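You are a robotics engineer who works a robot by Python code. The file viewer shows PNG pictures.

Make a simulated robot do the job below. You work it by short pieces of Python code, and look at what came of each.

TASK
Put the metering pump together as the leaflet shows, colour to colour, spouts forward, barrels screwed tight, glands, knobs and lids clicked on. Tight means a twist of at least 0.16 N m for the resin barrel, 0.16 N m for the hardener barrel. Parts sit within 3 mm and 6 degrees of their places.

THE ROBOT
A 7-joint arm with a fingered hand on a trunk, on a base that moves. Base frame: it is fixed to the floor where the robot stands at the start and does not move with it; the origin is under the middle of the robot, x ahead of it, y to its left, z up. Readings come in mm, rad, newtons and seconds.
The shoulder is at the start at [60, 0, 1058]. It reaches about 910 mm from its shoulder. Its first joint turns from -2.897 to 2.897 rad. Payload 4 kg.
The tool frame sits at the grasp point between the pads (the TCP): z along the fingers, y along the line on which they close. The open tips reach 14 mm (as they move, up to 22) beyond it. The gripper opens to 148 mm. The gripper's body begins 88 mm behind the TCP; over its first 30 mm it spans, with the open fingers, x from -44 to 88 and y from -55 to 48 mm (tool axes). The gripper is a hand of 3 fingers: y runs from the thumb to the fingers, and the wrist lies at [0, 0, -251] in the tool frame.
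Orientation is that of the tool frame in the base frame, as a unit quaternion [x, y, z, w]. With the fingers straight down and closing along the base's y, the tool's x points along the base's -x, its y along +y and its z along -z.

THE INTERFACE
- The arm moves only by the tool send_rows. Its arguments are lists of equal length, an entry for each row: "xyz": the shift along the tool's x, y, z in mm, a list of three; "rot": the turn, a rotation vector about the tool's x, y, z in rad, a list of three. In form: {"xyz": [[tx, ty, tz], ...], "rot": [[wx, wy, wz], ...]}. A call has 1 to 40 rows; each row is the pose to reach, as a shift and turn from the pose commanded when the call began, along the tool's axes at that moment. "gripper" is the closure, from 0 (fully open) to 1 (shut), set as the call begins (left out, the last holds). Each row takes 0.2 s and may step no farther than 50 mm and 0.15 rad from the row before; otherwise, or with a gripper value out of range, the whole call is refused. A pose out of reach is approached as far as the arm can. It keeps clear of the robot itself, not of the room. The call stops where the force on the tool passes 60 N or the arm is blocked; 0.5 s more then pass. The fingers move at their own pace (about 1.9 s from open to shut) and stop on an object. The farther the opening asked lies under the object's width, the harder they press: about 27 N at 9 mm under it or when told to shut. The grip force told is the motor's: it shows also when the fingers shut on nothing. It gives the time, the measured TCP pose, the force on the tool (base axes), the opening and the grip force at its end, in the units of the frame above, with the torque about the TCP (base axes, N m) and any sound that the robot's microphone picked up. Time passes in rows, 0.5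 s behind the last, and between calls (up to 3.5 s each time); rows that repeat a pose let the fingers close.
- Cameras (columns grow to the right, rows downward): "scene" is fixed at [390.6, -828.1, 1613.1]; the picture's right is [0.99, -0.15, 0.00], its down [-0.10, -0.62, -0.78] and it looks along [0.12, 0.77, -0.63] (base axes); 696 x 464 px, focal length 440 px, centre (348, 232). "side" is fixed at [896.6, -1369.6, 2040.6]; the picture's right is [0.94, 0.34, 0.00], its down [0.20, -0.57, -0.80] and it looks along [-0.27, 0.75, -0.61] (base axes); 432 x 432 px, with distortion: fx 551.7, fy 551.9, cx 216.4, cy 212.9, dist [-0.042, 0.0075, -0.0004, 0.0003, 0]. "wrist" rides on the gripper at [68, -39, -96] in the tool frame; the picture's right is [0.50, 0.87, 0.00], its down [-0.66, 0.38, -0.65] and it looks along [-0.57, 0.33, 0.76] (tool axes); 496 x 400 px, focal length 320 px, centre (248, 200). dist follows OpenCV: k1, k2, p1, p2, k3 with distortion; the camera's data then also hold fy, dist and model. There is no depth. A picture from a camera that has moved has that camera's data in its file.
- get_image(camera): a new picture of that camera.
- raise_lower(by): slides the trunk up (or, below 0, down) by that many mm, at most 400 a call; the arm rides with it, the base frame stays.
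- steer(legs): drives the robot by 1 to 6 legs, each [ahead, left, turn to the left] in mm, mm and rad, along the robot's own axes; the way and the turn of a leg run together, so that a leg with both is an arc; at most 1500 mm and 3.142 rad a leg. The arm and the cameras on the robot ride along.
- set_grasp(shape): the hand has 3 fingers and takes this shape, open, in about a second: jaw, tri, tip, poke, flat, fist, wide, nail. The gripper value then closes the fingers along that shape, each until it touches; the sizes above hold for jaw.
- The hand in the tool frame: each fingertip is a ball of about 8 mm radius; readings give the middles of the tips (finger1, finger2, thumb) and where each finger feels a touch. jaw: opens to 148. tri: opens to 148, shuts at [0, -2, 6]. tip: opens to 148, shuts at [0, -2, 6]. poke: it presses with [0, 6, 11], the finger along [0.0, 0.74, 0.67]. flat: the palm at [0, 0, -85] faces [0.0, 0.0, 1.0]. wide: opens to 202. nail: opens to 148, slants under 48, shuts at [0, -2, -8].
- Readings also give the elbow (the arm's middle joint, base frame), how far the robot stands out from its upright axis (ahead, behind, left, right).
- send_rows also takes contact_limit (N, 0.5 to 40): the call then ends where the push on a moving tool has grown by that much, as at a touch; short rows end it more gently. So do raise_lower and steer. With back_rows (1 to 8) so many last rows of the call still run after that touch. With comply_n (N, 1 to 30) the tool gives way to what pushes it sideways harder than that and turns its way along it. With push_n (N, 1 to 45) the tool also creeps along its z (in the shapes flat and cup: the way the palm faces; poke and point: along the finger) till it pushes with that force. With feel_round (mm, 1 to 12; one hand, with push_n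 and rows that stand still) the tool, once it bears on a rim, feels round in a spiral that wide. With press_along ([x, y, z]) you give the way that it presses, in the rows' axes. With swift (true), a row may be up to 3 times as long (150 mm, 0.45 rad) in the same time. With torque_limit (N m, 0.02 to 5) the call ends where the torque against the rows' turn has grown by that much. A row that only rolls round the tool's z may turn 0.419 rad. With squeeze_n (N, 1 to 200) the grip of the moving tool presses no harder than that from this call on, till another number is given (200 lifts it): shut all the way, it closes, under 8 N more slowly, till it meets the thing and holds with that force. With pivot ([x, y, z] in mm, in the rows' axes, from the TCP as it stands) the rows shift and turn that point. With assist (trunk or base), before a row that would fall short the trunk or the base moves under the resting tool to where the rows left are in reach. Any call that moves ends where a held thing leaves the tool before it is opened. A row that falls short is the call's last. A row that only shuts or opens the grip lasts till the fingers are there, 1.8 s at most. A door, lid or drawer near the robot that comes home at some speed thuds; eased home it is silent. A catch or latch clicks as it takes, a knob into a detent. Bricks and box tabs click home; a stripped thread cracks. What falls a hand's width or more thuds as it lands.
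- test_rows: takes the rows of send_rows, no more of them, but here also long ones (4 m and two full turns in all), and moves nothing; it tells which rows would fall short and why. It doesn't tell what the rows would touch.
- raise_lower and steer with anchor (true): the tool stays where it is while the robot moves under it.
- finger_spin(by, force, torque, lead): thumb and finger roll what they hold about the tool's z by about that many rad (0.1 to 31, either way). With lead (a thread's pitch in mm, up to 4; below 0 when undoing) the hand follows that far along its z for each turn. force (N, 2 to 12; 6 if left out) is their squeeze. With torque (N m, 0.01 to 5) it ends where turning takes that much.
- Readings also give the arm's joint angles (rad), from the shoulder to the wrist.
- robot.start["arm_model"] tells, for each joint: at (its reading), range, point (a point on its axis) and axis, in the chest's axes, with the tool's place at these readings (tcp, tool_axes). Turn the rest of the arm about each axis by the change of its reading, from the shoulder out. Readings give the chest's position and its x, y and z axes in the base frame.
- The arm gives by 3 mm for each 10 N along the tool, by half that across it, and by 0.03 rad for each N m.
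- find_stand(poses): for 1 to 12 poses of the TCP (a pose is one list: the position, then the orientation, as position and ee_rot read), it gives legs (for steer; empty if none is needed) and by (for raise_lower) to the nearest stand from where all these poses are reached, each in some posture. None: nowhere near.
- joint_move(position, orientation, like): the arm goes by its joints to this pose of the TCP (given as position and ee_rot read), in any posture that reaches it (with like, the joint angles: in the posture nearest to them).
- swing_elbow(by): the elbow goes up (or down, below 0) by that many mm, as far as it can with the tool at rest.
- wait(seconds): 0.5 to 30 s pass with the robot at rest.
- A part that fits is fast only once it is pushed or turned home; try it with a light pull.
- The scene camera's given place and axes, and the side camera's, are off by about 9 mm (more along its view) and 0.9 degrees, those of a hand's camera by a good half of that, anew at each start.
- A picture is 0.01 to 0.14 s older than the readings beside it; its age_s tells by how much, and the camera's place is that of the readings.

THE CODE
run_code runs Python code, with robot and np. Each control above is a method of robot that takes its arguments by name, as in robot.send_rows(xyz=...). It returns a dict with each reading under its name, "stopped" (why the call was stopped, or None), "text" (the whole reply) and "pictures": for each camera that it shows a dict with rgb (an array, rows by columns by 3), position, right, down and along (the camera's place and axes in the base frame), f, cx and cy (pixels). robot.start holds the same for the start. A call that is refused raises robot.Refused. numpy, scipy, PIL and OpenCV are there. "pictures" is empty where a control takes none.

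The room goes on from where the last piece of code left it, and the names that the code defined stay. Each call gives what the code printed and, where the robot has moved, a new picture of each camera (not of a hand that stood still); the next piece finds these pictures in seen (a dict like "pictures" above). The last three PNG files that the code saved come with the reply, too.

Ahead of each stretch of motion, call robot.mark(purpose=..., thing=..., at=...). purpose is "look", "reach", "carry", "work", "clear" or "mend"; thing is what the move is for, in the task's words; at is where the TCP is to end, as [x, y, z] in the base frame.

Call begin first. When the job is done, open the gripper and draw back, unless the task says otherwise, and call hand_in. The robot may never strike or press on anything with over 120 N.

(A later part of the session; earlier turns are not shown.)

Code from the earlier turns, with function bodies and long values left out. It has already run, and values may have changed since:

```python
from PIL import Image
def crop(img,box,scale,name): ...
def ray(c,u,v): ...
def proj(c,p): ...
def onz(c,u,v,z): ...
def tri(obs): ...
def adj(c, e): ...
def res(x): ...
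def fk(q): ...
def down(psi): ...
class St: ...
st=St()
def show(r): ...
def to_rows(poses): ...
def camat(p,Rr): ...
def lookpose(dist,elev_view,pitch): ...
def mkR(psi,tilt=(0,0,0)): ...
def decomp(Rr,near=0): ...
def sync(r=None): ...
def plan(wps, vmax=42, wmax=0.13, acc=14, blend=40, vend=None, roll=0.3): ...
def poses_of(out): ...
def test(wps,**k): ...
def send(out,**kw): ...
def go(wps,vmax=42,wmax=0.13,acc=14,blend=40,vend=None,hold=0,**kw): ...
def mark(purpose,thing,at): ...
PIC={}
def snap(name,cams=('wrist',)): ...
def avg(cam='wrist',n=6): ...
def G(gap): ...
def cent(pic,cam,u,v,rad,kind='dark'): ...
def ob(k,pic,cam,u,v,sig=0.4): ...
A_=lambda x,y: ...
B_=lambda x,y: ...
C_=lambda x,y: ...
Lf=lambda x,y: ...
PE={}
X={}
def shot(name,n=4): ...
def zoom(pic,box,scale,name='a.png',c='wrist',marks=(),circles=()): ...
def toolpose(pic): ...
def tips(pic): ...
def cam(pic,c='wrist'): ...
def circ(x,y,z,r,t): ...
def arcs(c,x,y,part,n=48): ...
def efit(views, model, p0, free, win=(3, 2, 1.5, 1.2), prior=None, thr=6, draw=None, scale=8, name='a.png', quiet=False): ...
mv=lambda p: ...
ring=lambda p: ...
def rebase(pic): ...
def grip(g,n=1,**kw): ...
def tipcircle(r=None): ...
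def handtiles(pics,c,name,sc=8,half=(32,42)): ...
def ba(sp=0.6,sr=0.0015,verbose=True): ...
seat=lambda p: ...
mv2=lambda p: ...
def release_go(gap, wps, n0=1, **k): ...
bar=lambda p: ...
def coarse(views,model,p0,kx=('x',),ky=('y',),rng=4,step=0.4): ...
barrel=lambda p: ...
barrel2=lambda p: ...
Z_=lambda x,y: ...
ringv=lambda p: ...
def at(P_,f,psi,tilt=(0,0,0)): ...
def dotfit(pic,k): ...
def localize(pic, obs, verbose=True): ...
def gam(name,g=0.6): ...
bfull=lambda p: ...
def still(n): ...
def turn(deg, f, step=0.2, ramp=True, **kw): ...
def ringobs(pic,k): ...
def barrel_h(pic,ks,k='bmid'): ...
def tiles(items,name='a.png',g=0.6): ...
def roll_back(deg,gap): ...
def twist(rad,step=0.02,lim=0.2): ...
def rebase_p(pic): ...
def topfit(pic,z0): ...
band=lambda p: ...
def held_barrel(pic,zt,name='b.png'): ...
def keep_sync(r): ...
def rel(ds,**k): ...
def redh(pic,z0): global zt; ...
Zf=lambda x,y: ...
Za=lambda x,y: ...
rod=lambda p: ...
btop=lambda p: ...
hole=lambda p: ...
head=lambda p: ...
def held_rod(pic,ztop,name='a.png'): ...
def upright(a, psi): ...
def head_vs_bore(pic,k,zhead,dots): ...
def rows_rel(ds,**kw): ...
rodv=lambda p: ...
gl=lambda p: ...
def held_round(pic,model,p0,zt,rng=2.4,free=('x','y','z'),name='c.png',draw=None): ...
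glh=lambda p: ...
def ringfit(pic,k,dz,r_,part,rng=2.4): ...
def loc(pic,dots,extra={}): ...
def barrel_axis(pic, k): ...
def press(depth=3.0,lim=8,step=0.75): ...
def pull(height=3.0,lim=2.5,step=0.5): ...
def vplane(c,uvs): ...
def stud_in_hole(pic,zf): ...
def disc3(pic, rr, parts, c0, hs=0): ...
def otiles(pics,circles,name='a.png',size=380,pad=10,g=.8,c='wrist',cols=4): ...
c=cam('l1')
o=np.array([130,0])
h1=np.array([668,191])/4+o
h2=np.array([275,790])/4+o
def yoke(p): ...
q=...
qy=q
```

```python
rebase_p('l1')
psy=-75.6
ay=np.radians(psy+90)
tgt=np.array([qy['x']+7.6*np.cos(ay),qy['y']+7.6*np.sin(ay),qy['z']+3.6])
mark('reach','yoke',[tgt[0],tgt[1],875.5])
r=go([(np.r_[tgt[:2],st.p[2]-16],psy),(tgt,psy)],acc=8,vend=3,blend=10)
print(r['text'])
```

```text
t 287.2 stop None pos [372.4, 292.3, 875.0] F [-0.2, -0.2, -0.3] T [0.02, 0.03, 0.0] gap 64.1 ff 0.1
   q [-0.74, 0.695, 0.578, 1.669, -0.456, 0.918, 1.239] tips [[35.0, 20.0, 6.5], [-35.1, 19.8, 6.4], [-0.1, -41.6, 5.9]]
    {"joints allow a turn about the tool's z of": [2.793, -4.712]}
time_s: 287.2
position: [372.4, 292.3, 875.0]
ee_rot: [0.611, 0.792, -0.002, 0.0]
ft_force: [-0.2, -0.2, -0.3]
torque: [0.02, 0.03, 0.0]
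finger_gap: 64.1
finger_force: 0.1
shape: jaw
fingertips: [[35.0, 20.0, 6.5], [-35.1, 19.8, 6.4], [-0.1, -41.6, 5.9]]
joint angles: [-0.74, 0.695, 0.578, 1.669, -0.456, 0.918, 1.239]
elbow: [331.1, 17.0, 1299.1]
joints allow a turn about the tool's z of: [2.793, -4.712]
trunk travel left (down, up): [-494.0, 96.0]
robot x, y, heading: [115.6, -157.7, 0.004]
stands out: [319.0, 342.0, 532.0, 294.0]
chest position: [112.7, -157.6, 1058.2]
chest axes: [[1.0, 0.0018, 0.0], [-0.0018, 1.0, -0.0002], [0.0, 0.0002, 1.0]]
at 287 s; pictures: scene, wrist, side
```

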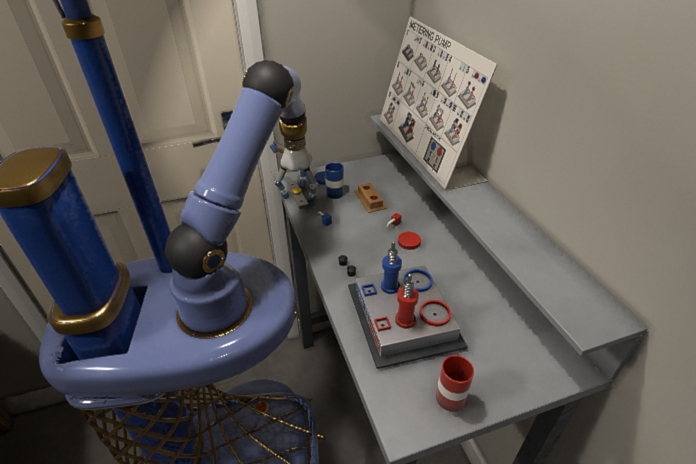

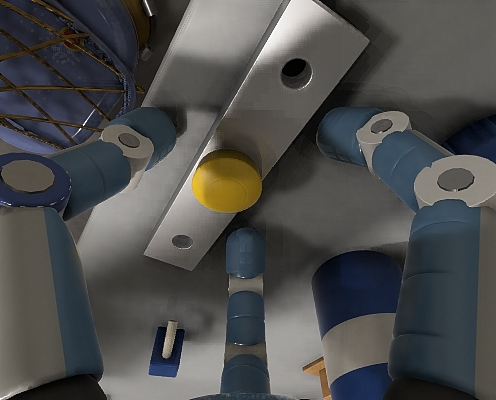

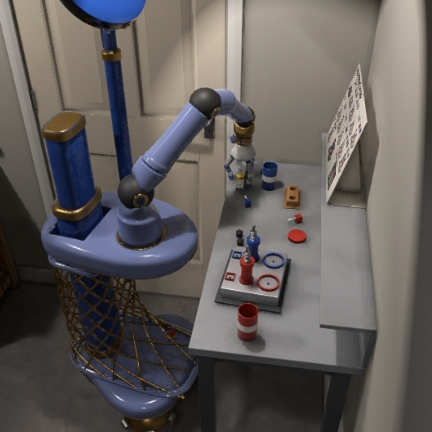

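```python
r=grip(G(25),squeeze_n=15)
shot('l2')
tp,Rr=toolpose('l2')
q=coarse(['l2'],yoke,dict(qy,z=tp[2]-3,x=tp[0]-7.6*np.cos(ay),y=tp[1]-7.6*np.sin(ay)),rng=3)
q=efit(['l2'],yoke,q,['x','y','z','a'],win=(2,1.5,1.2,1.2),name='a.png')
print(tp,decomp(Rr,-75),Rr.inv().apply(np.array([q['x'],q['y'],q['z']])-tp))
```

```text
t 288.5 stop None pos [372.4, 292.4, 874.6] F [-0.3, 0.7, 0.1] T [0.05, -0.05, 0.04] gap 35.0 ff 14.9
   q [-0.74, 0.695, 0.578, 1.67, -0.456, 0.916, 1.239] tips [[11.2, 12.4, 1.9], [-13.4, 13.2, 2.2], [-0.5, -26.4, 5.6]]
    {'mean force': [0.06, 0.09, 0.35], 'touch': [[11.5, 7.3, 3.5], [-11.8, 6.7, 4.1], [0.3, -21.4, 5.2]], "joints allow a turn about the tool's z of": [2.793, -4.712]}
{'x': 366.17, 'y': 292.31, 'z': 873.55, 'a': 104.69} n 104 med 0.23
[372.8  294.49 875.57] (np.float64(-75.2324642989864), array([-0.,  0.,  0.])) [-0.41 -6.96  2.03]
at 288 s; pictures: scene, wrist, side, a.png
```

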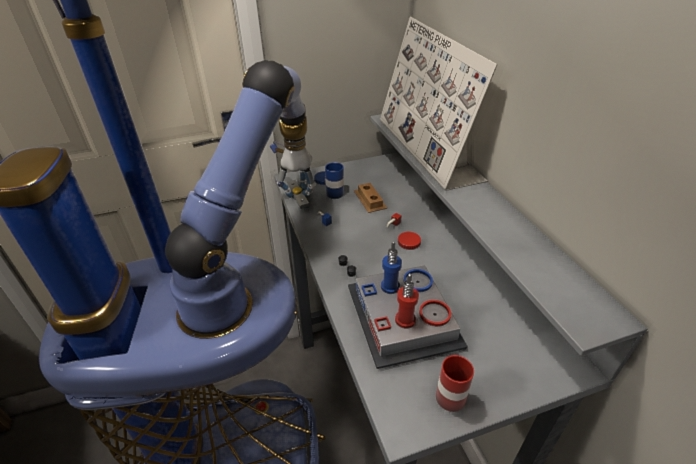

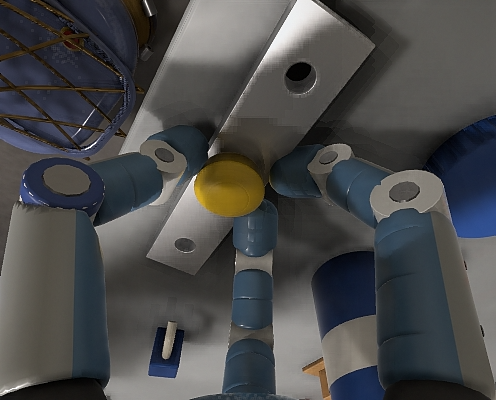

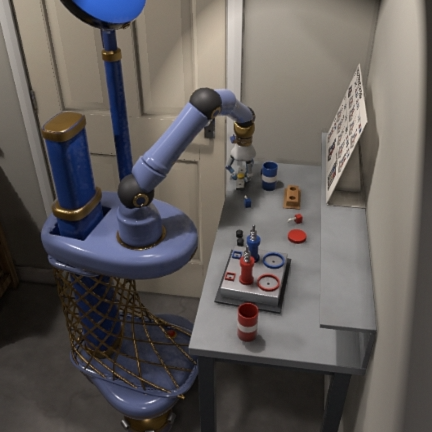

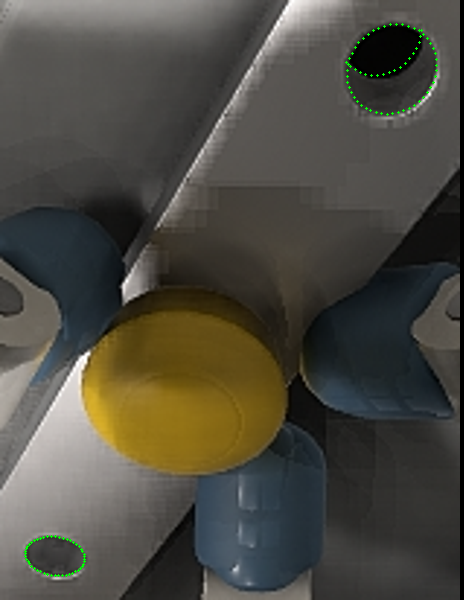

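```python
mid=(X['bmid']+X['rmid'])/2
mark('carry','yoke',[mid[0]+7,mid[1]+1,1030])
r=rel([[0,0,22]],acc=4)
shot('l3')
tp,Rr=toolpose('l3')
def yoke3(p):
    a=np.radians(p['a']);d=np.array([np.cos(a),np.sin(a)])*95.8/2
    return [(p['x']+d[0],p['y']+d[1],p['z']+p['s'],p['r'],'all'),(p['x']-d[0],p['y']-d[1],p['z']-p['s'],p['r'],'all'),(p['x']+d[0],p['y']+d[1],p['z']+p['s']-p['t'],p['rb'],(110,250))]
c0=tp+Rr.apply([-0.41,-6.96,2.03])
q=coarse(['l3'],yoke3,dict(qy,x=c0[0],y=c0[1],z=c0[2],s=0,a=104.69),rng=2)
q=efit(['l3'],yoke3,q,['x','y','z','a'],win=(2,1.5,1.2,1.2),name='a.png')
print(tp,decomp(Rr,-75),Rr.inv().apply(np.array([q['x'],q['y'],q['z']])-tp))
print(np.abs(PIC['l3']['wrist']['rgb'].astype(float)-PIC['l2']['wrist']['rgb']).mean())
im=np.concatenate([PIC['l2']['wrist']['rgb'][:290,120:400],PIC['l3']['wrist']['rgb'][:290,120:400]],1)
Image.fromarray(im).resize((im.shape[1]*2,im.shape[0]*2),Image.BICUBIC).save('b.png')
```

```text
t 289.7 stop None pos [373.7, 293.1, 897.1] F [0.8, -0.2, -1.4] T [0.02, -0.02, 0.01] gap 34.3 ff 15.1
   q [-0.73, 0.66, 0.593, 1.653, -0.431, 0.963, 1.22] tips [[11.3, 12.8, 1.9], [-10.7, 12.4, 2.0], [-0.5, -26.4, 5.6]]
    {'touch': [[10.6, 7.1, 3.0], [-11.1, 6.9, 3.7], [-0.4, -21.0, 6.0]], "joints allow a turn about the tool's z of": [2.793, -4.712]}
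{'x': 366.45, 'y': 289.53, 'z': 895.41, 'a': 104.64} n 98 med 0.23
[373.01 291.62 897.26] (np.float64(-75.21578691519859), array([-0.,  0.,  0.])) [-0.35 -6.87  1.86]
16.693380376344088
at 290 s; pictures: scene, wrist, side, a.png, b.png
```

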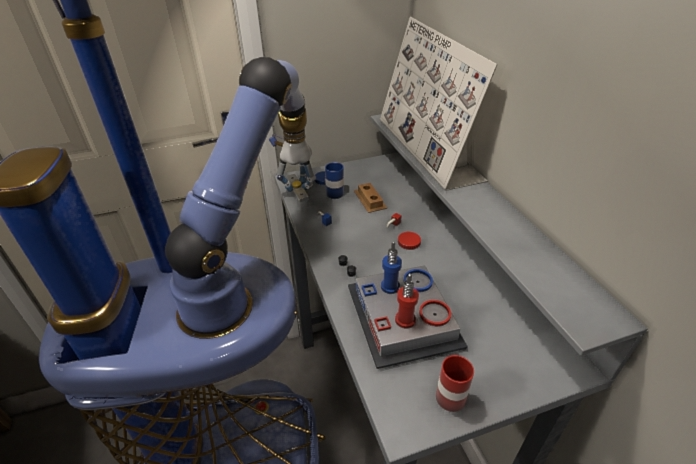

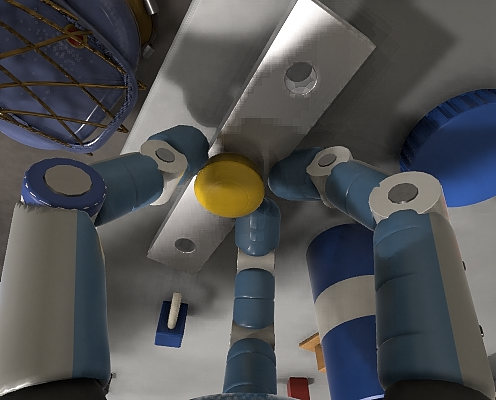

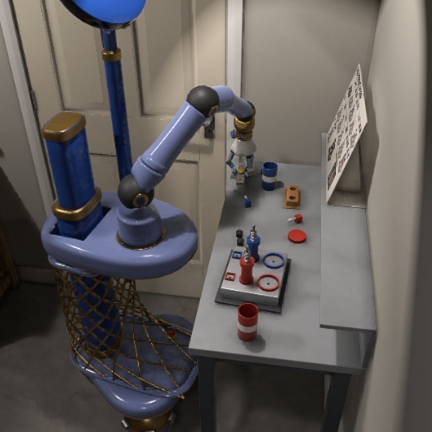

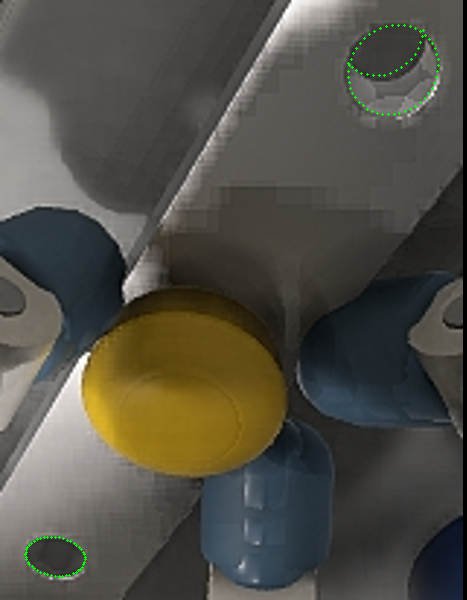

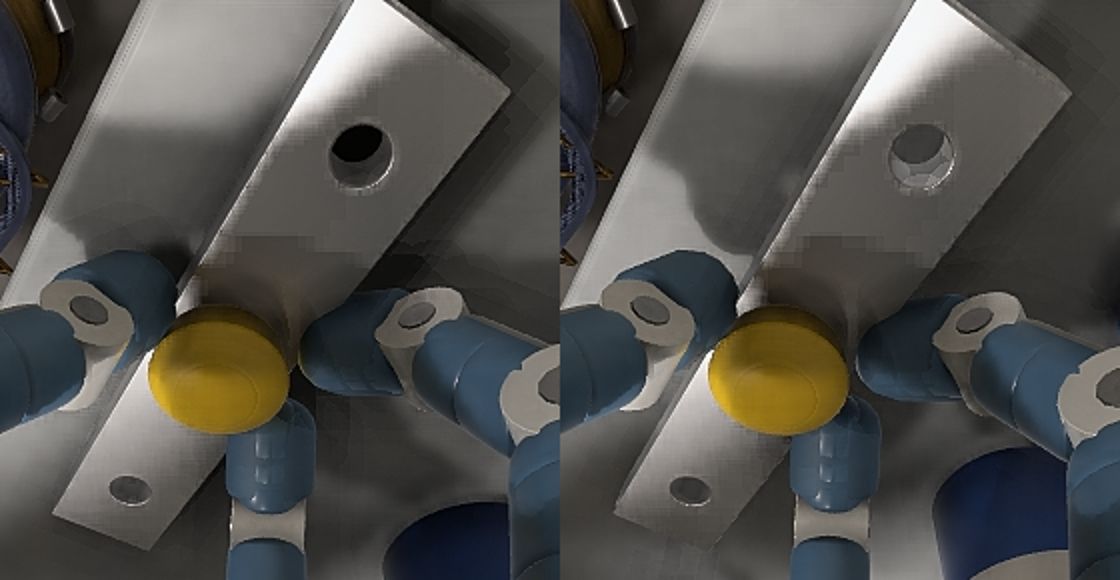

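```python
fy=np.array([-0.35,-6.87,1.9])
psY=-83.0
sync(); st.psi+=0.0
print(st.psi,st.tilt)
st.tilt=np.zeros(3); st.R=mkR(st.psi,st.tilt)
hov=at([mid[0],mid[1],1036.8+12.3+8],fy,psY)
wps=[([385,255,1040],-77),([hov[0][0]-25,hov[0][1]+60,1092],psY),(hov[0]+[0,0,28],psY),hov]
out=test(wps,vend=4)
print(out[:,:4].round(1))
print(PE.keys())
```

```text
-75.20707399716305 [0. 0. 0.]
19 every row is in reach
fingertips at the last pose, as now bent (base frame): [[575.0, -199.0, 1059.0], [577.0, -221.0, 1059.0], [537.0, -215.0, 1055.0]]
[[ 374.8  289.5  910.6  -75.4]
 [ 376.9  282.3  937.5  -75.7]
 [ 380.1  271.6  977.9  -76.2]
 [ 384.   259.  1017.6  -76.7]
 [ 395.2  228.7 1042.5  -77.4]
 [ 410.1  190.  1048.3  -78. ]
 [ 425.1  151.2 1053.3  -78.5]
 [ 440.1  112.3 1058.3  -79.1]
 [ 455.1   73.5 1063.2  -79.7]
 [ 470.    34.7 1068.2  -80.3]
 [ 485.    -4.2 1073.2  -80.8]
 [ 500.   -43.  1078.2  -81.4]
 [ 515.   -81.8 1083.1  -82. ]
 [ 530.  -120.7 1088.1  -82.5]
 [ 545.4 -159.6 1090.4  -82.9]
 [ 558.1 -190.3 1088.1  -83. ]
 [ 565.6 -208.3 1076.2  -83. ]
 [ 566.7 -211.1 1063.   -83. ]
 [ 566.7 -211.1 1059.   -83. ]]
dict_keys(['a1', 'leaf', 's1', 'start', 'a2', 'a3', 'a4', 'b1', 'b2', 'c1', 'c3', 'd1', 'd3', 'd4', 'd5', 'd6', 'd7', 'd8', 'd9', 'd10', 'd11', 'd12', 'd13', 'e3', 'e4', 'e5', 'e6', 'e7', 'e8', 'e9', 'e10', 'f1', 'f3', 'g3', 'h3', 'h4', 'h5', 'h6', 'i3', 'i4', 'i5', 'i6', 'i7', 'i8', 'j3', 'k3'])
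at 290 s; pictures: scene, wrist, side
```

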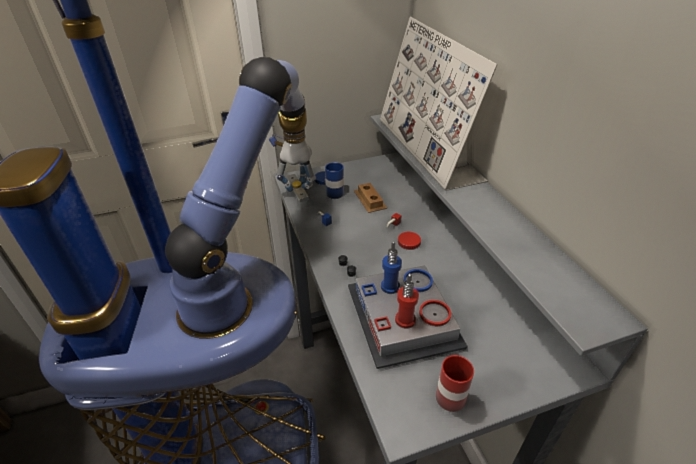

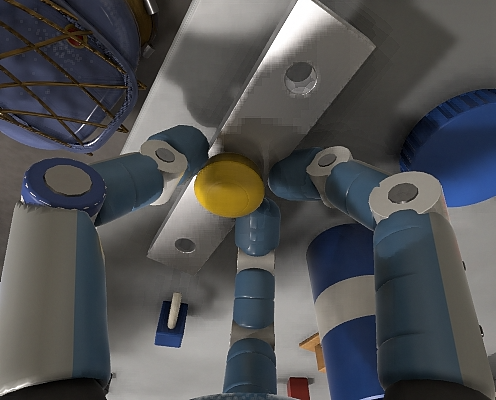

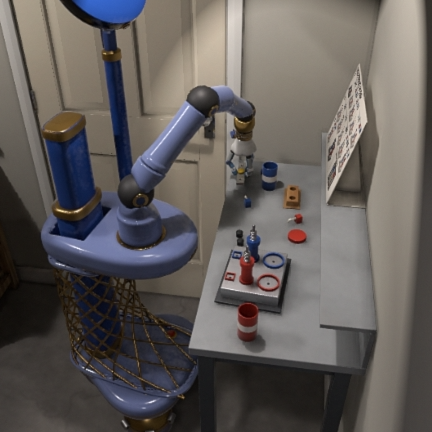

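```python
r=go(wps,vend=4,vmax=38)
shot('l4')
Image.fromarray(PIC['l4']['wrist']['rgb']).resize((992,800),Image.BICUBIC).save('a.png')
print(toolpose('l4')[0],decomp(toolpose('l4')[1],-80))
print({k:proj(cam('l4'),X[k]).round(1) for k in ['bsq','rsq','bbig','rbig','bmid','rmid']})
```

```text
t 294.3 stop None pos [563.5, -212.2, 1062.0] F [-0.1, -0.6, -1.1] T [-0.01, 0.0, 0.0] gap 34.3 ff 14.9
   q [0.262, 0.122, 0.133, 1.798, -0.017, 1.22, -0.239] tips [[11.6, 12.2, 0.9], [-9.8, 12.9, 1.0], [-0.5, -26.4, 5.6]]
    {'touch': [[11.7, 7.4, 3.6], [-10.9, 6.4, 4.5], [0.9, -21.4, 4.9]], "joints allow a turn about the tool's z of": [3.316, -2.793]}
[ 563.93 -211.75 1061.1 ] (np.float64(-83.35146746168411), array([-0., -0., -0.]))
{'bsq': array([213.4, -44.4]), 'rsq': array([160.7,  84.8]), 'bbig': array([347.5,  49.2]), 'rbig': array([276.9, 144.9]), 'bmid': array([276.5,  -0.5]), 'rmid': array([214.5, 112.4])}
at 294 s; pictures: scene, wrist, side, a.png
```

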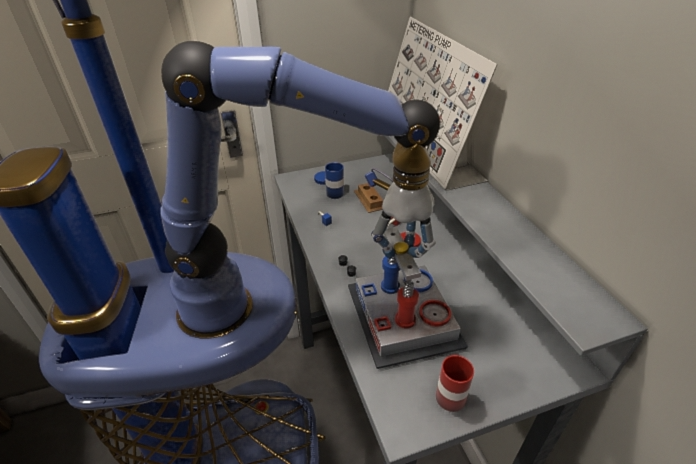

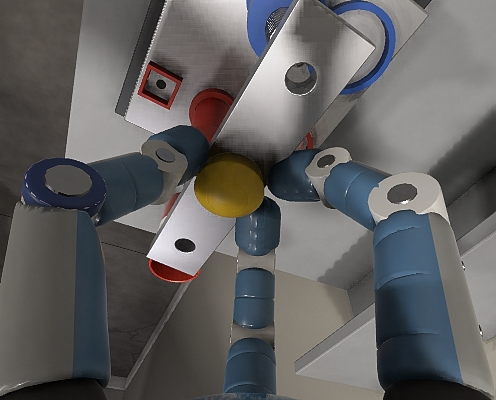

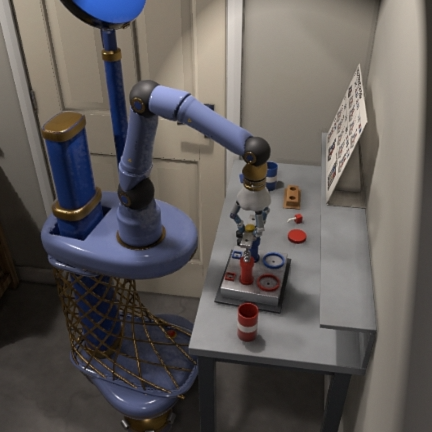

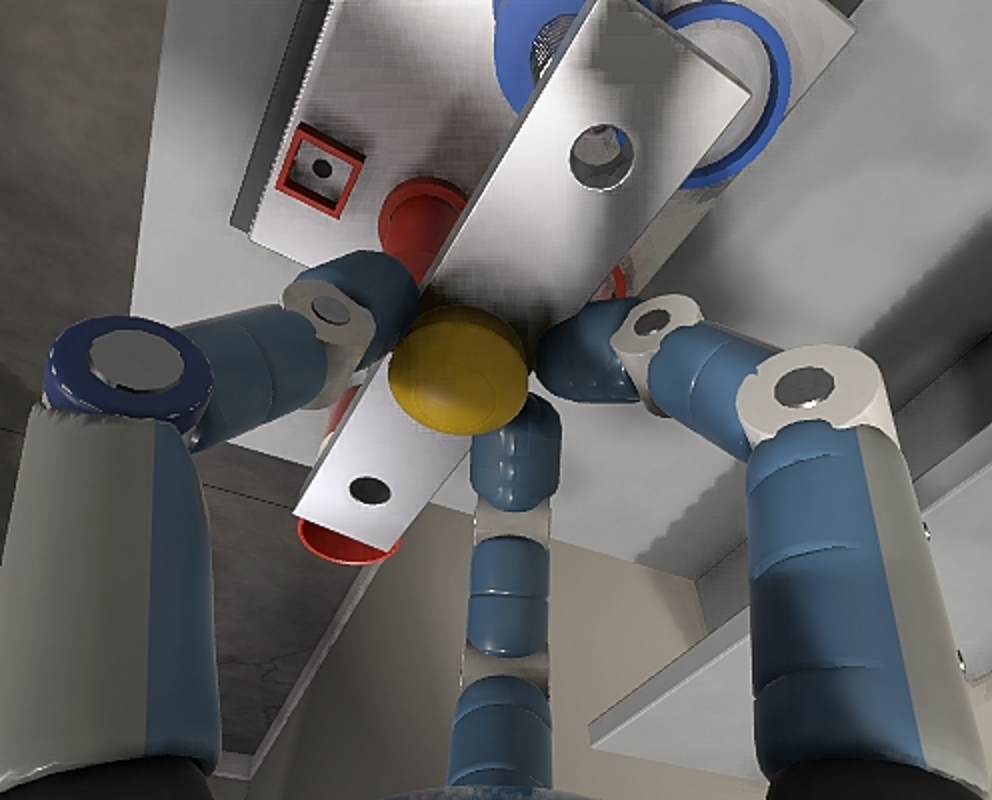

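```python
u1=dotfit('l4','rsq')[0]
rb=ringfit('l4','bbig',8.5,[27.2,31.6],[(150,330),(150,330)]) if False else None
c=cam('l4')
zoom('l4',(230,0,430,130),6,'a.png',circles=[(*X['bbig'][:2],917.4,27.2),(*X['bbig'][:2],917.4,31.6),(*X['bmid'][:2],985.3,20.45),(*X['bmid'][:2],1036.8,2.2),(*X['bmid'][:2],1014.7,9.7)])
print(u1,proj(c,X['rsq']))
tp,Rr=toolpose('l4');c0=tp+Rr.apply(fy)
q=coarse(['l4'],yoke3,dict(qy,x=c0[0],y=c0[1],z=c0[2],s=0,a=96.5),rng=2)
q=efit(['l4'],yoke3,q,['x','y','z','a'],win=(2,1.5,1.2,1.2),name='b.png')
print(Rr.inv().apply(np.array([q['x'],q['y'],q['z']])-tp))
otiles(['j3','k3','k4','j4'],[(*X['bmid'][:2],1036.8,2.2),(*X['rmid'][:2],1036.8,2.2),(*X['bmid'][:2],985.3,20.45),(*X['rmid'][:2],985.3,20.45)],'c.png',size=600,cols=2)
```

```text
[161.21  84.4 ] [160.66  84.84]
{'x': 557.32, 'y': -213.07, 'z': 1059.24, 'a': 96.37} n 96 med 0.21
[-0.55 -6.73  1.85]
at 294 s; pictures: a.png, b.png, c.png
```

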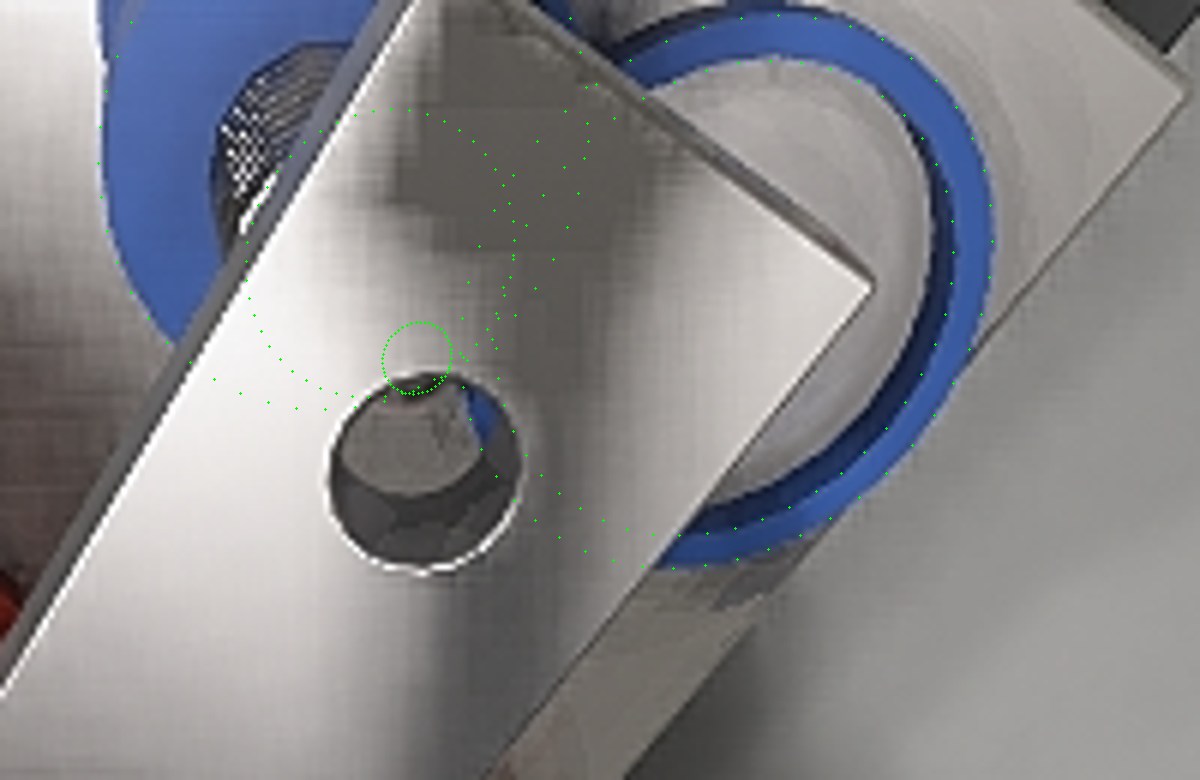

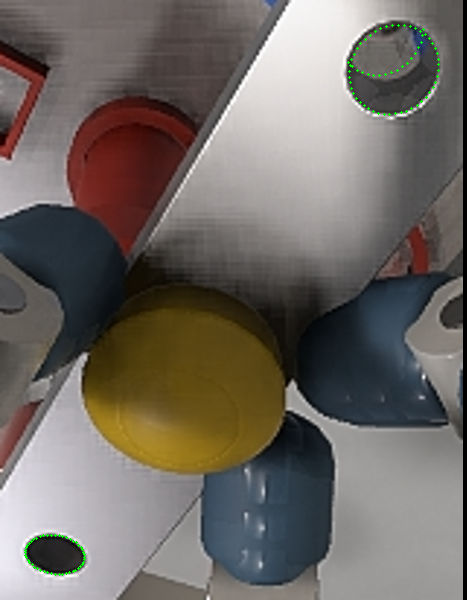

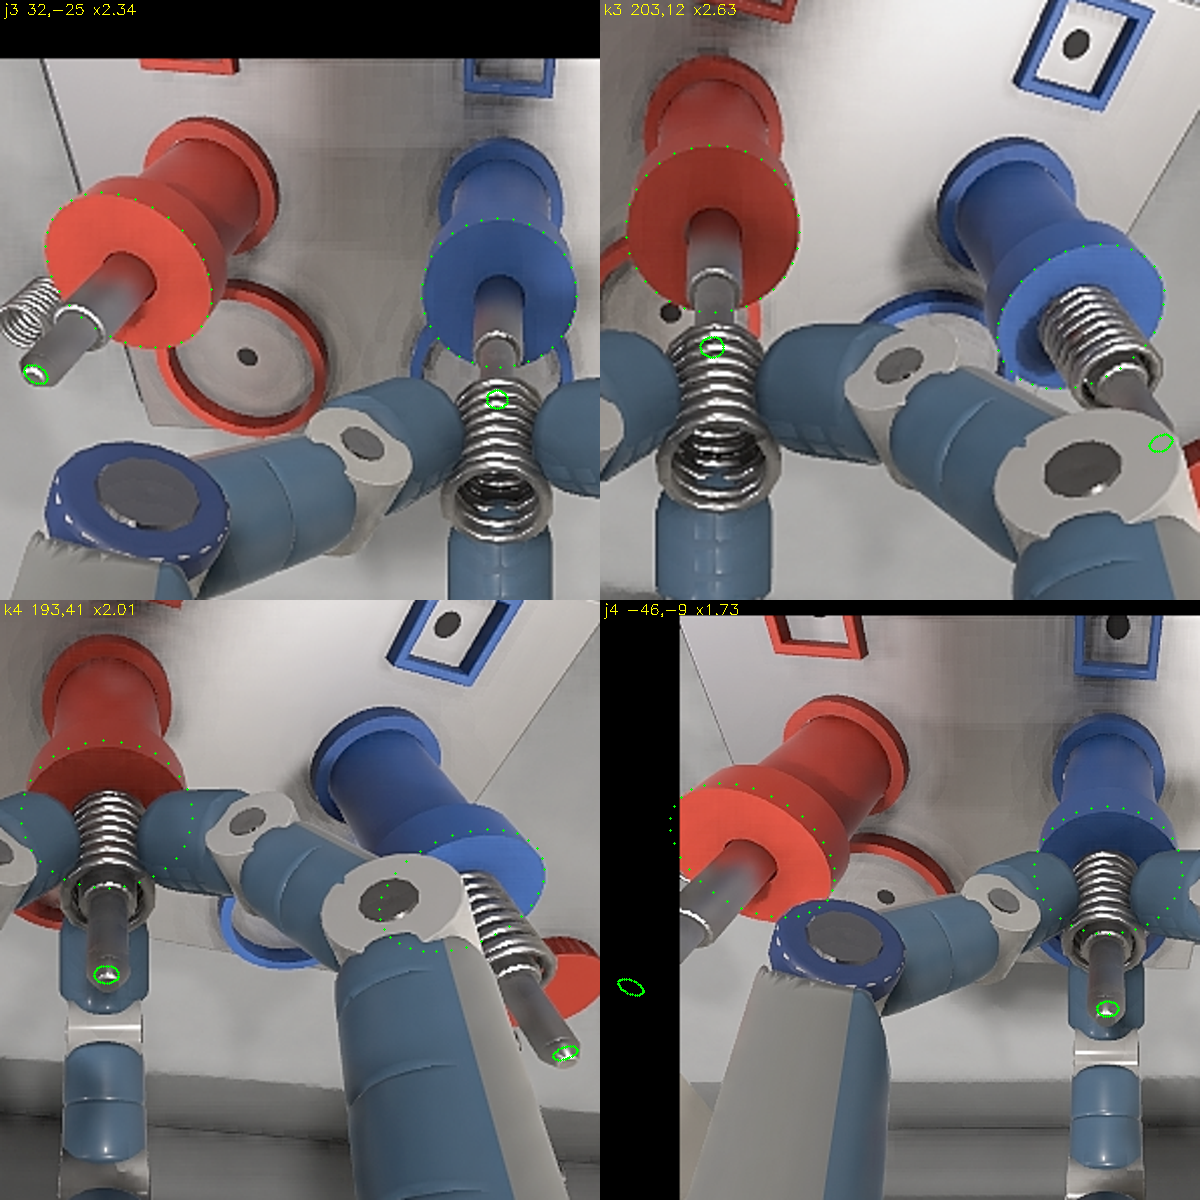

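```python
m=lambda p:[(p['x'],p['y'],917.4,27.2,(0,360)),(p['x'],p['y'],917.4,31.6,(0,360))]
def arc_abs(c,x,y,a0,a1):
    a=np.degrees(np.arctan2(c['position'][1]-y,c['position'][0]-x));return (a0-a,a1-a)
c=cam('l4');ar=arc_abs(c,*X['bbig'][:2],-50,120)
m=lambda p:[(p['x'],p['y'],917.4,27.2,ar),(p['x'],p['y'],917.4,31.6,ar)]
qb=efit(['l4'],m,dict(x=X['bbig'][0],y=X['bbig'][1]),['x','y'],win=(1.5,1.2),draw=False)
X['bbig_t']=np.r_[X['bbig'][:2],917.4]
localize('l4',{'rsq':u1,'bbig_t':proj(c,[qb['x'],qb['y'],917.4])})
tp,Rr=toolpose('l4');fy=np.array([-0.5,-6.78,1.87]);yc=tp+Rr.apply(fy);psn=decomp(Rr,-80)[0]
print('yoke',yc,'axis',psn+180-0.2,'target',mid, 'cmd',st.p,st.psi)
d=mid[:2]-yc[:2];dpsi=96.85-(psn+180-0.2);print(d,dpsi)
p0=st.p.copy();zb=yc[2]-12.3
r=go([(p0+[d[0],d[1],1039.5-zb],st.psi+dpsi)],acc=3)
shot('l5')
```

```text
{'x': 617.75, 'y': -156.85} n 42 med 0.13
l4 PE [-0.27  0.32 -0.41 -0.26  0.08 -0.8 ] res [-0.02  0.06  0.02 -0.05] tool [ 563.72 -211.91 1061.63]
yoke [ 557.05 -213.2  1059.76] axis 96.48627797970954 target [ 559.97 -212.25  908.89] cmd [ 566.74 -211.06 1059.  ] -83.0
[2.92 0.95] 0.363722020290453
t 295.4 stop None pos [565.7, -212.2, 1052.5] F [-0.4, -0.3, -1.5] T [0.01, 0.0, 0.02] gap 34.3 ff 15.3
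   q [0.258, 0.134, 0.134, 1.808, -0.019, 1.197, -0.241] tips [[11.6, 12.2, 0.9], [-9.8, 12.9, 1.0], [-0.5, -26.4, 5.6]]
    {'touch': [[11.8, 7.3, 4.2], [-9.8, 6.2, 3.9], [0.6, -20.8, 5.5]], "joints allow a turn about the tool's z of": [3.316, -2.793]}
at 295 s; pictures: scene, wrist, side
```

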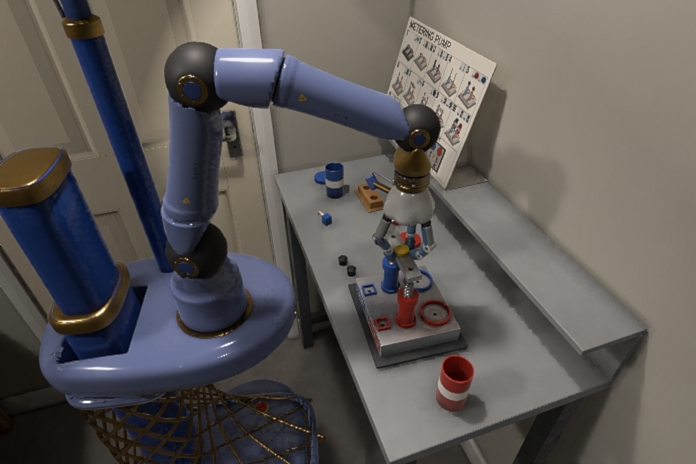

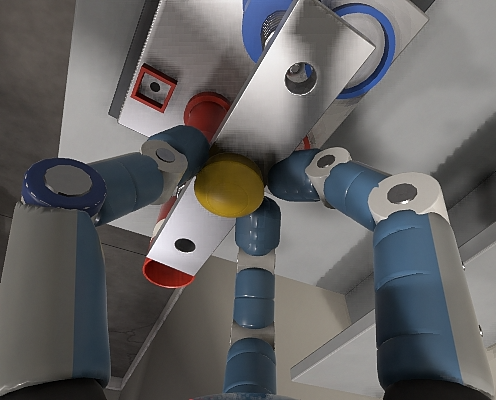

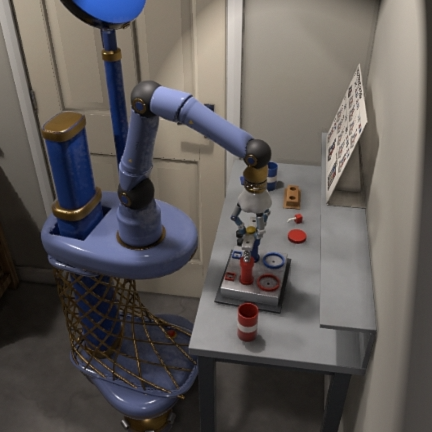

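```python
def loc_y(pic):
    u1=dotfit(pic,'rsq')[0];c=cam(pic);ar=arc_abs(c,*X['bbig'][:2],-50,100)
    m=lambda p:[(p['x'],p['y'],917.4,27.2,ar),(p['x'],p['y'],917.4,31.6,ar)]
    qb=coarse([pic],m,dict(x=X['bbig'][0],y=X['bbig'][1]),rng=2)
    qb=efit([pic],m,qb,['x','y'],win=(1.5,1.2),draw=False)
    localize(pic,{'rsq':u1,'bbig_t':proj(c,[qb['x'],qb['y'],917.4])})
    tp,Rr=toolpose(pic);yc=tp+Rr.apply(fy);psn=decomp(Rr,-80)[0]
    print('yoke',yc,'axis',psn+180-0.2,'d',mid[:2]-yc[:2]);return yc
yc=loc_y('l5')
zoom('l5',(270,40,330,110),12,'a.png',circles=[(*X['bmid'][:2],1036.8,2.2),(*X['bmid'][:2],1033,4)])
```

```text
{'x': 619.39, 'y': -156.39} n 40 med 0.11
l5 PE [-1.21 -0.35  0.46  0.6  -0.42 -2.21] res [-0.02  0.12  0.   -0.14] tool [ 566.17 -210.79 1053.4 ]
yoke [ 559.51 -212.14 1051.52] axis 97.03107908674194 d [ 0.46 -0.11]
at 295 s; pictures: a.png
```

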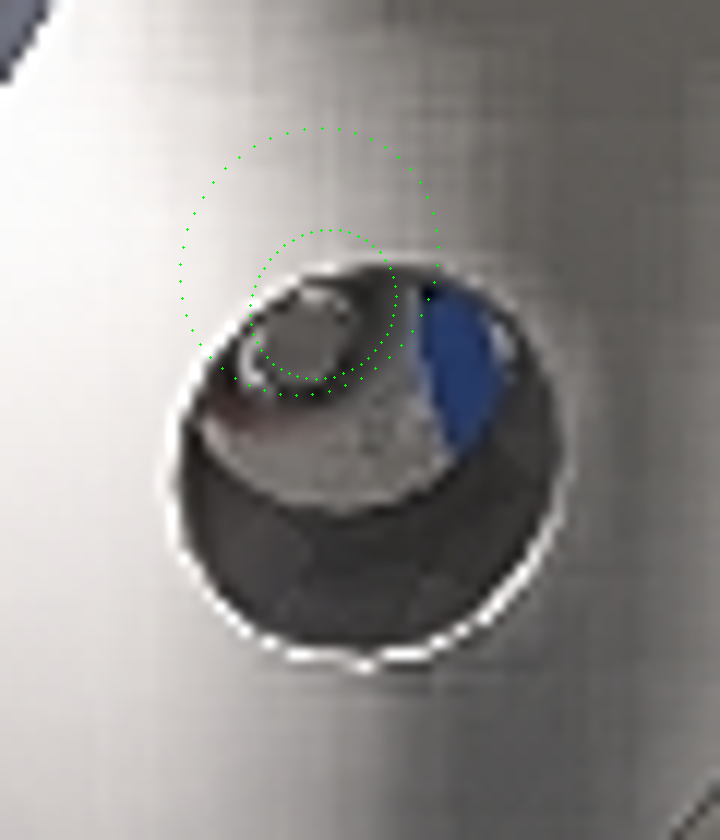

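```python
dz=list(np.cumsum([1.5,2,2,2.5,3,3,3,3,2,1.5,1,1,1,1]))
r=rows_rel([[0.3,-0.6,-z] for z in dz],contact_limit=4)
shot('l6');yc=loc_y('l6')
zoom('l6',(130,0,400,290),3.5,'a.png')
```

```text
t 298.4 stop stopped in row 13: the force on the tool changed by as much as was asked; the commanded pose now lies on the row's line, as far along as the tool got pos [566.2, -211.6, 1029.8] F [0.7, 0.6, 0.1] T [0.0, -0.01, 0.01] gap 34.2 ff 15.5
   q [0.257, 0.155, 0.133, 1.855, -0.023, 1.129, -0.239] tips [[11.6, 12.2, 0.9], [-10.6, 13.3, 1.1], [-0.5, -26.4, 5.6]]
    {'touch': [[9.7, 6.9, 3.9], [-9.5, 7.4, 4.1], [0.5, -20.5, 5.1]], "joints allow a turn about the tool's z of": [3.316, -2.793], 'stopped in row 13': "the force on the tool changed by as much as was asked; the commanded pose now lies on the row's line, as far along as the tool got"}
{'x': 618.58, 'y': -156.64} n 41 med 0.13
l6 PE [-0.77  0.05 -0.28  0.1  -0.63 -1.59] res [-0.08  0.09  0.05 -0.08] tool [ 566.27 -211.1  1030.38]
yoke [ 559.61 -212.45 1028.51] axis 97.01078731998534 d [0.36 0.2 ]
at 298 s; pictures: scene, wrist, side, a.png
```

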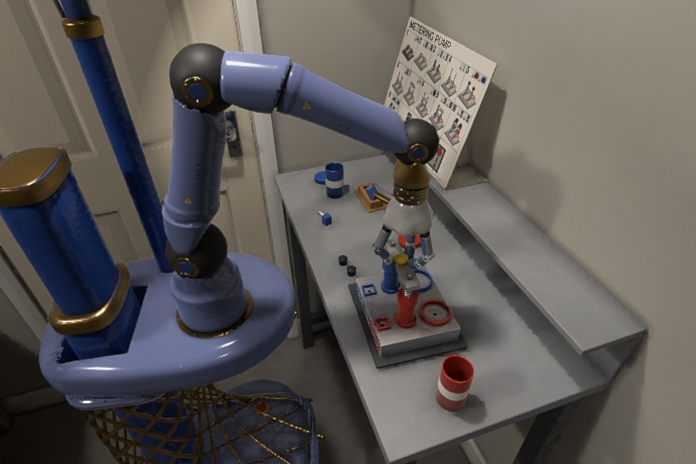

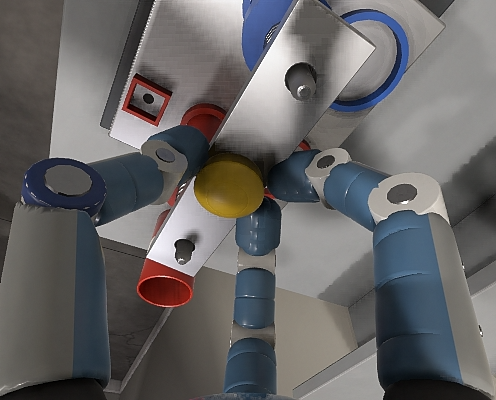

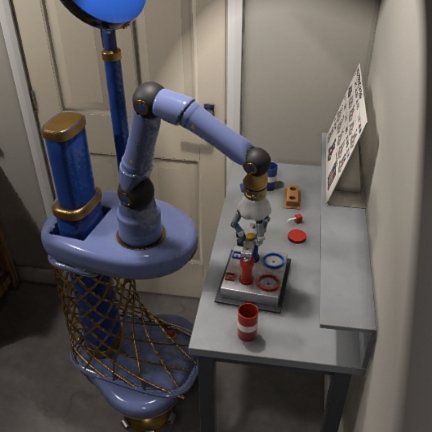

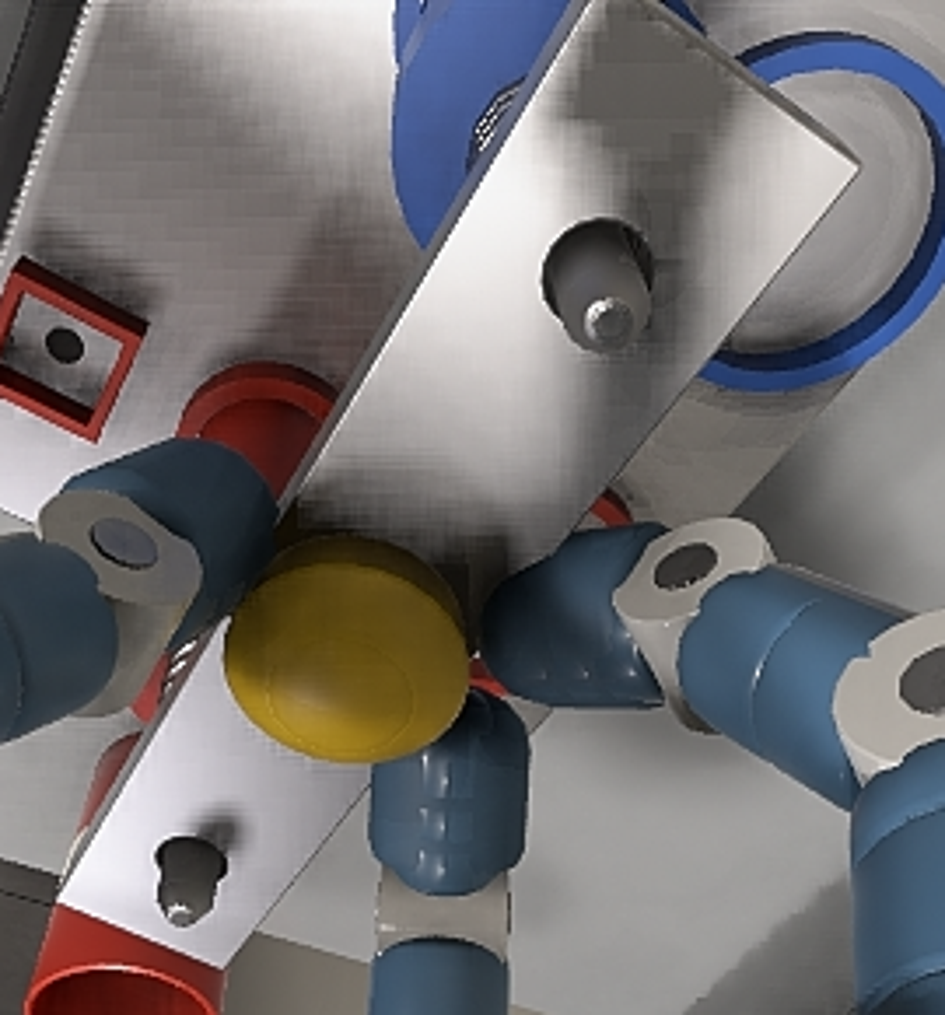

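```python
mark('clear','yoke',st.p+[0,0,45])
r=grip(G(56))
k1=X['knob1']
p0=st.p.copy()
mark('reach','knob',[k1[0],k1[1],877.5])
st.tilt=np.zeros(3);st.R=mkR(st.psi,st.tilt)
r=go([(p0+[0,0,55],st.psi),([k1[0]+15,k1[1]-25,1075],-52),([k1[0],k1[1],960],-42),([k1[0],k1[1],908],-42)],vend=6,blend=[25,70,30])
shot('m1')
zoom('m1',(130,40,400,300),4,'a.png',circles=[(*X['knob1'],10),(*X['knob2'],10)])
```

```text
t 299.8 stop None pos [566.2, -211.6, 1029.5] F [-0.9, -0.4, -0.2] T [-0.02, -0.01, 0.02] gap 56.8 ff 0.1
   q [0.257, 0.155, 0.133, 1.857, -0.023, 1.127, -0.239] tips [[30.0, 18.0, 5.1], [-29.3, 18.3, 4.5], [-0.3, -36.5, 5.8]]
    {'mean force': [0.03, -0.01, 0.21], "joints allow a turn about the tool's z of": [3.316, -2.793]}
t 302.8 stop None pos [464.7, -22.6, 907.5] F [-0.2, -0.8, -0.2] T [0.0, 0.05, -0.02] gap 57.0 ff 0.1
   q [-0.059, 0.171, 0.393, 2.297, -0.103, 0.689, -0.307] tips [[30.5, 18.1, 6.3], [-30.9, 17.1, 5.2], [-0.3, -36.5, 5.8]]
    {"joints allow a turn about the tool's z of": [3.491, -3.665]}
at 303 s; pictures: scene, wrist, side, a.png
```

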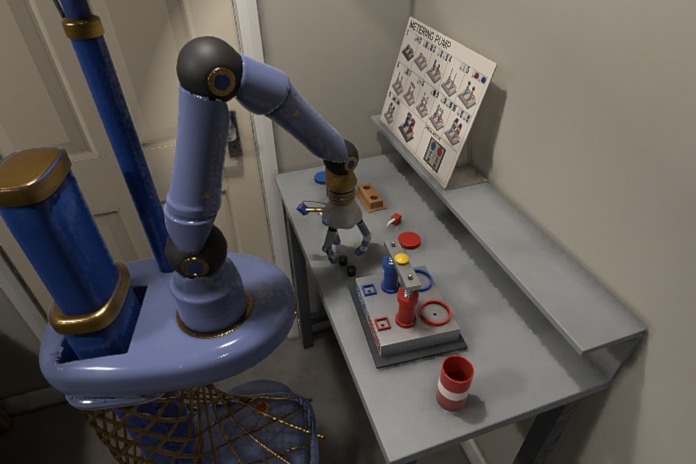

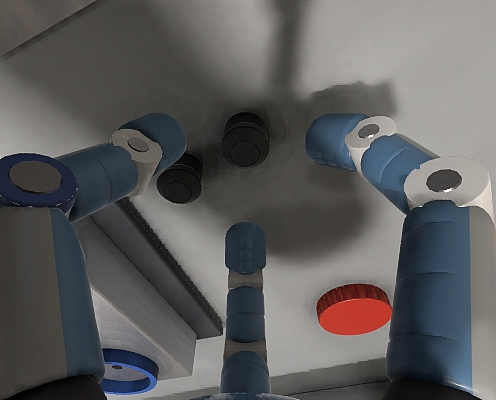

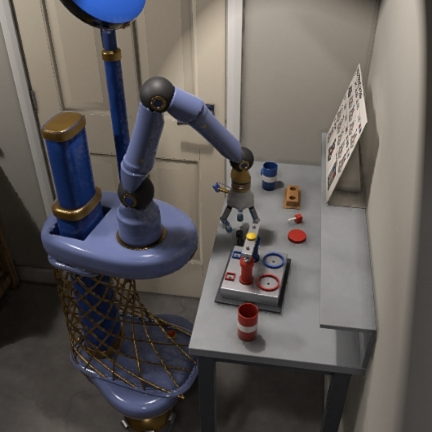

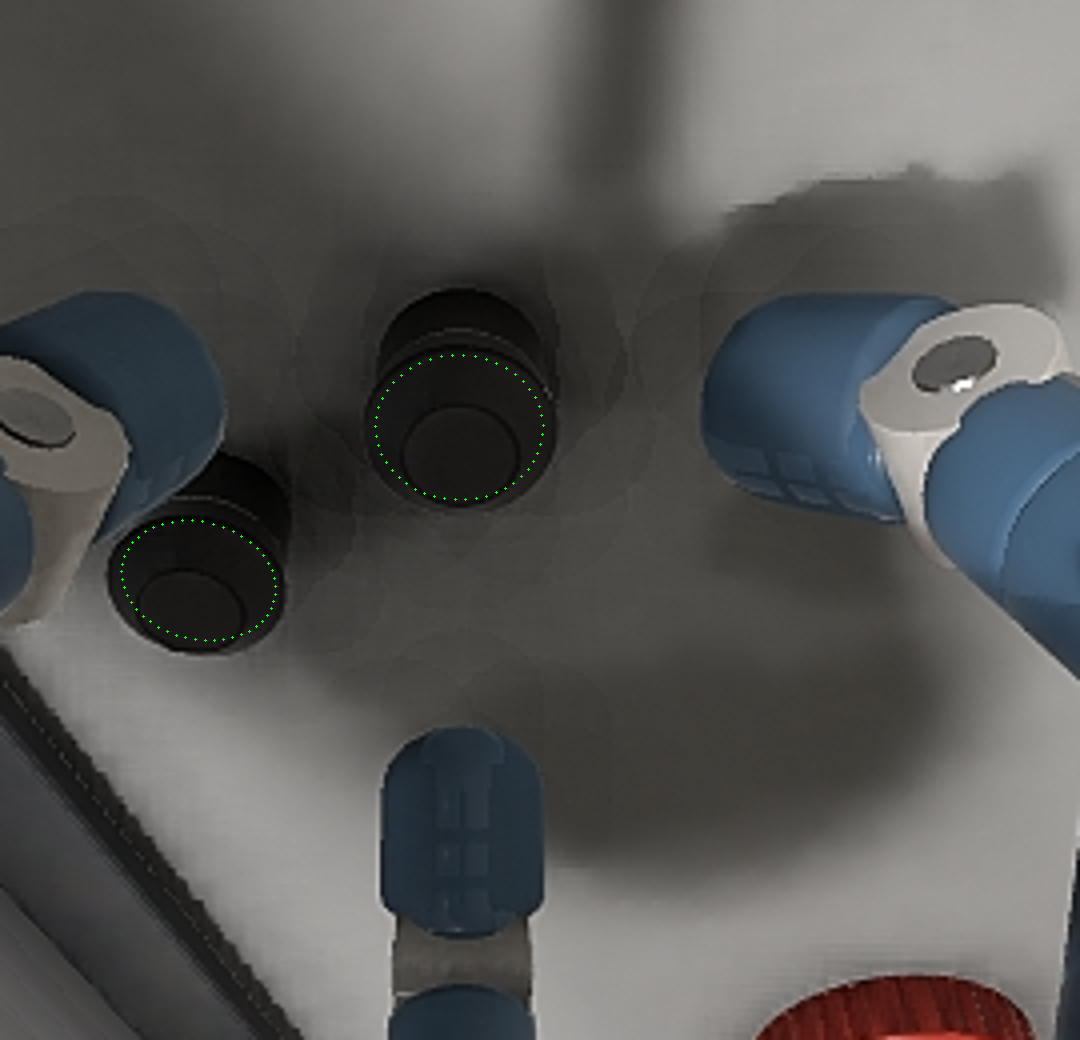

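```python
PIC['m1g']=dict(PIC['m1']);PIC['m1g']['wrist']=dict(PIC['m1']['wrist'])
def bright(pic,gain=3.5,g=0.9):
    a=PIC[pic]['wrist']['rgb'].astype(float)
    PIC[pic+'g']=dict(PIC[pic]);PIC[pic+'g']['wrist']=dict(PIC[pic]['wrist'],rgb=np.clip(255*(a*gain/255)**g,0,255).astype(np.uint8))
    if pic in PE: PE[pic+'g']=PE[pic]
bright('m1',3.0)
zoom('m1g',(150,100,290,215),8,'a.png')
print(toolpose('m1')[0])
```

```text
[467.68 -23.55 906.66]
at 303 s; pictures: a.png
```

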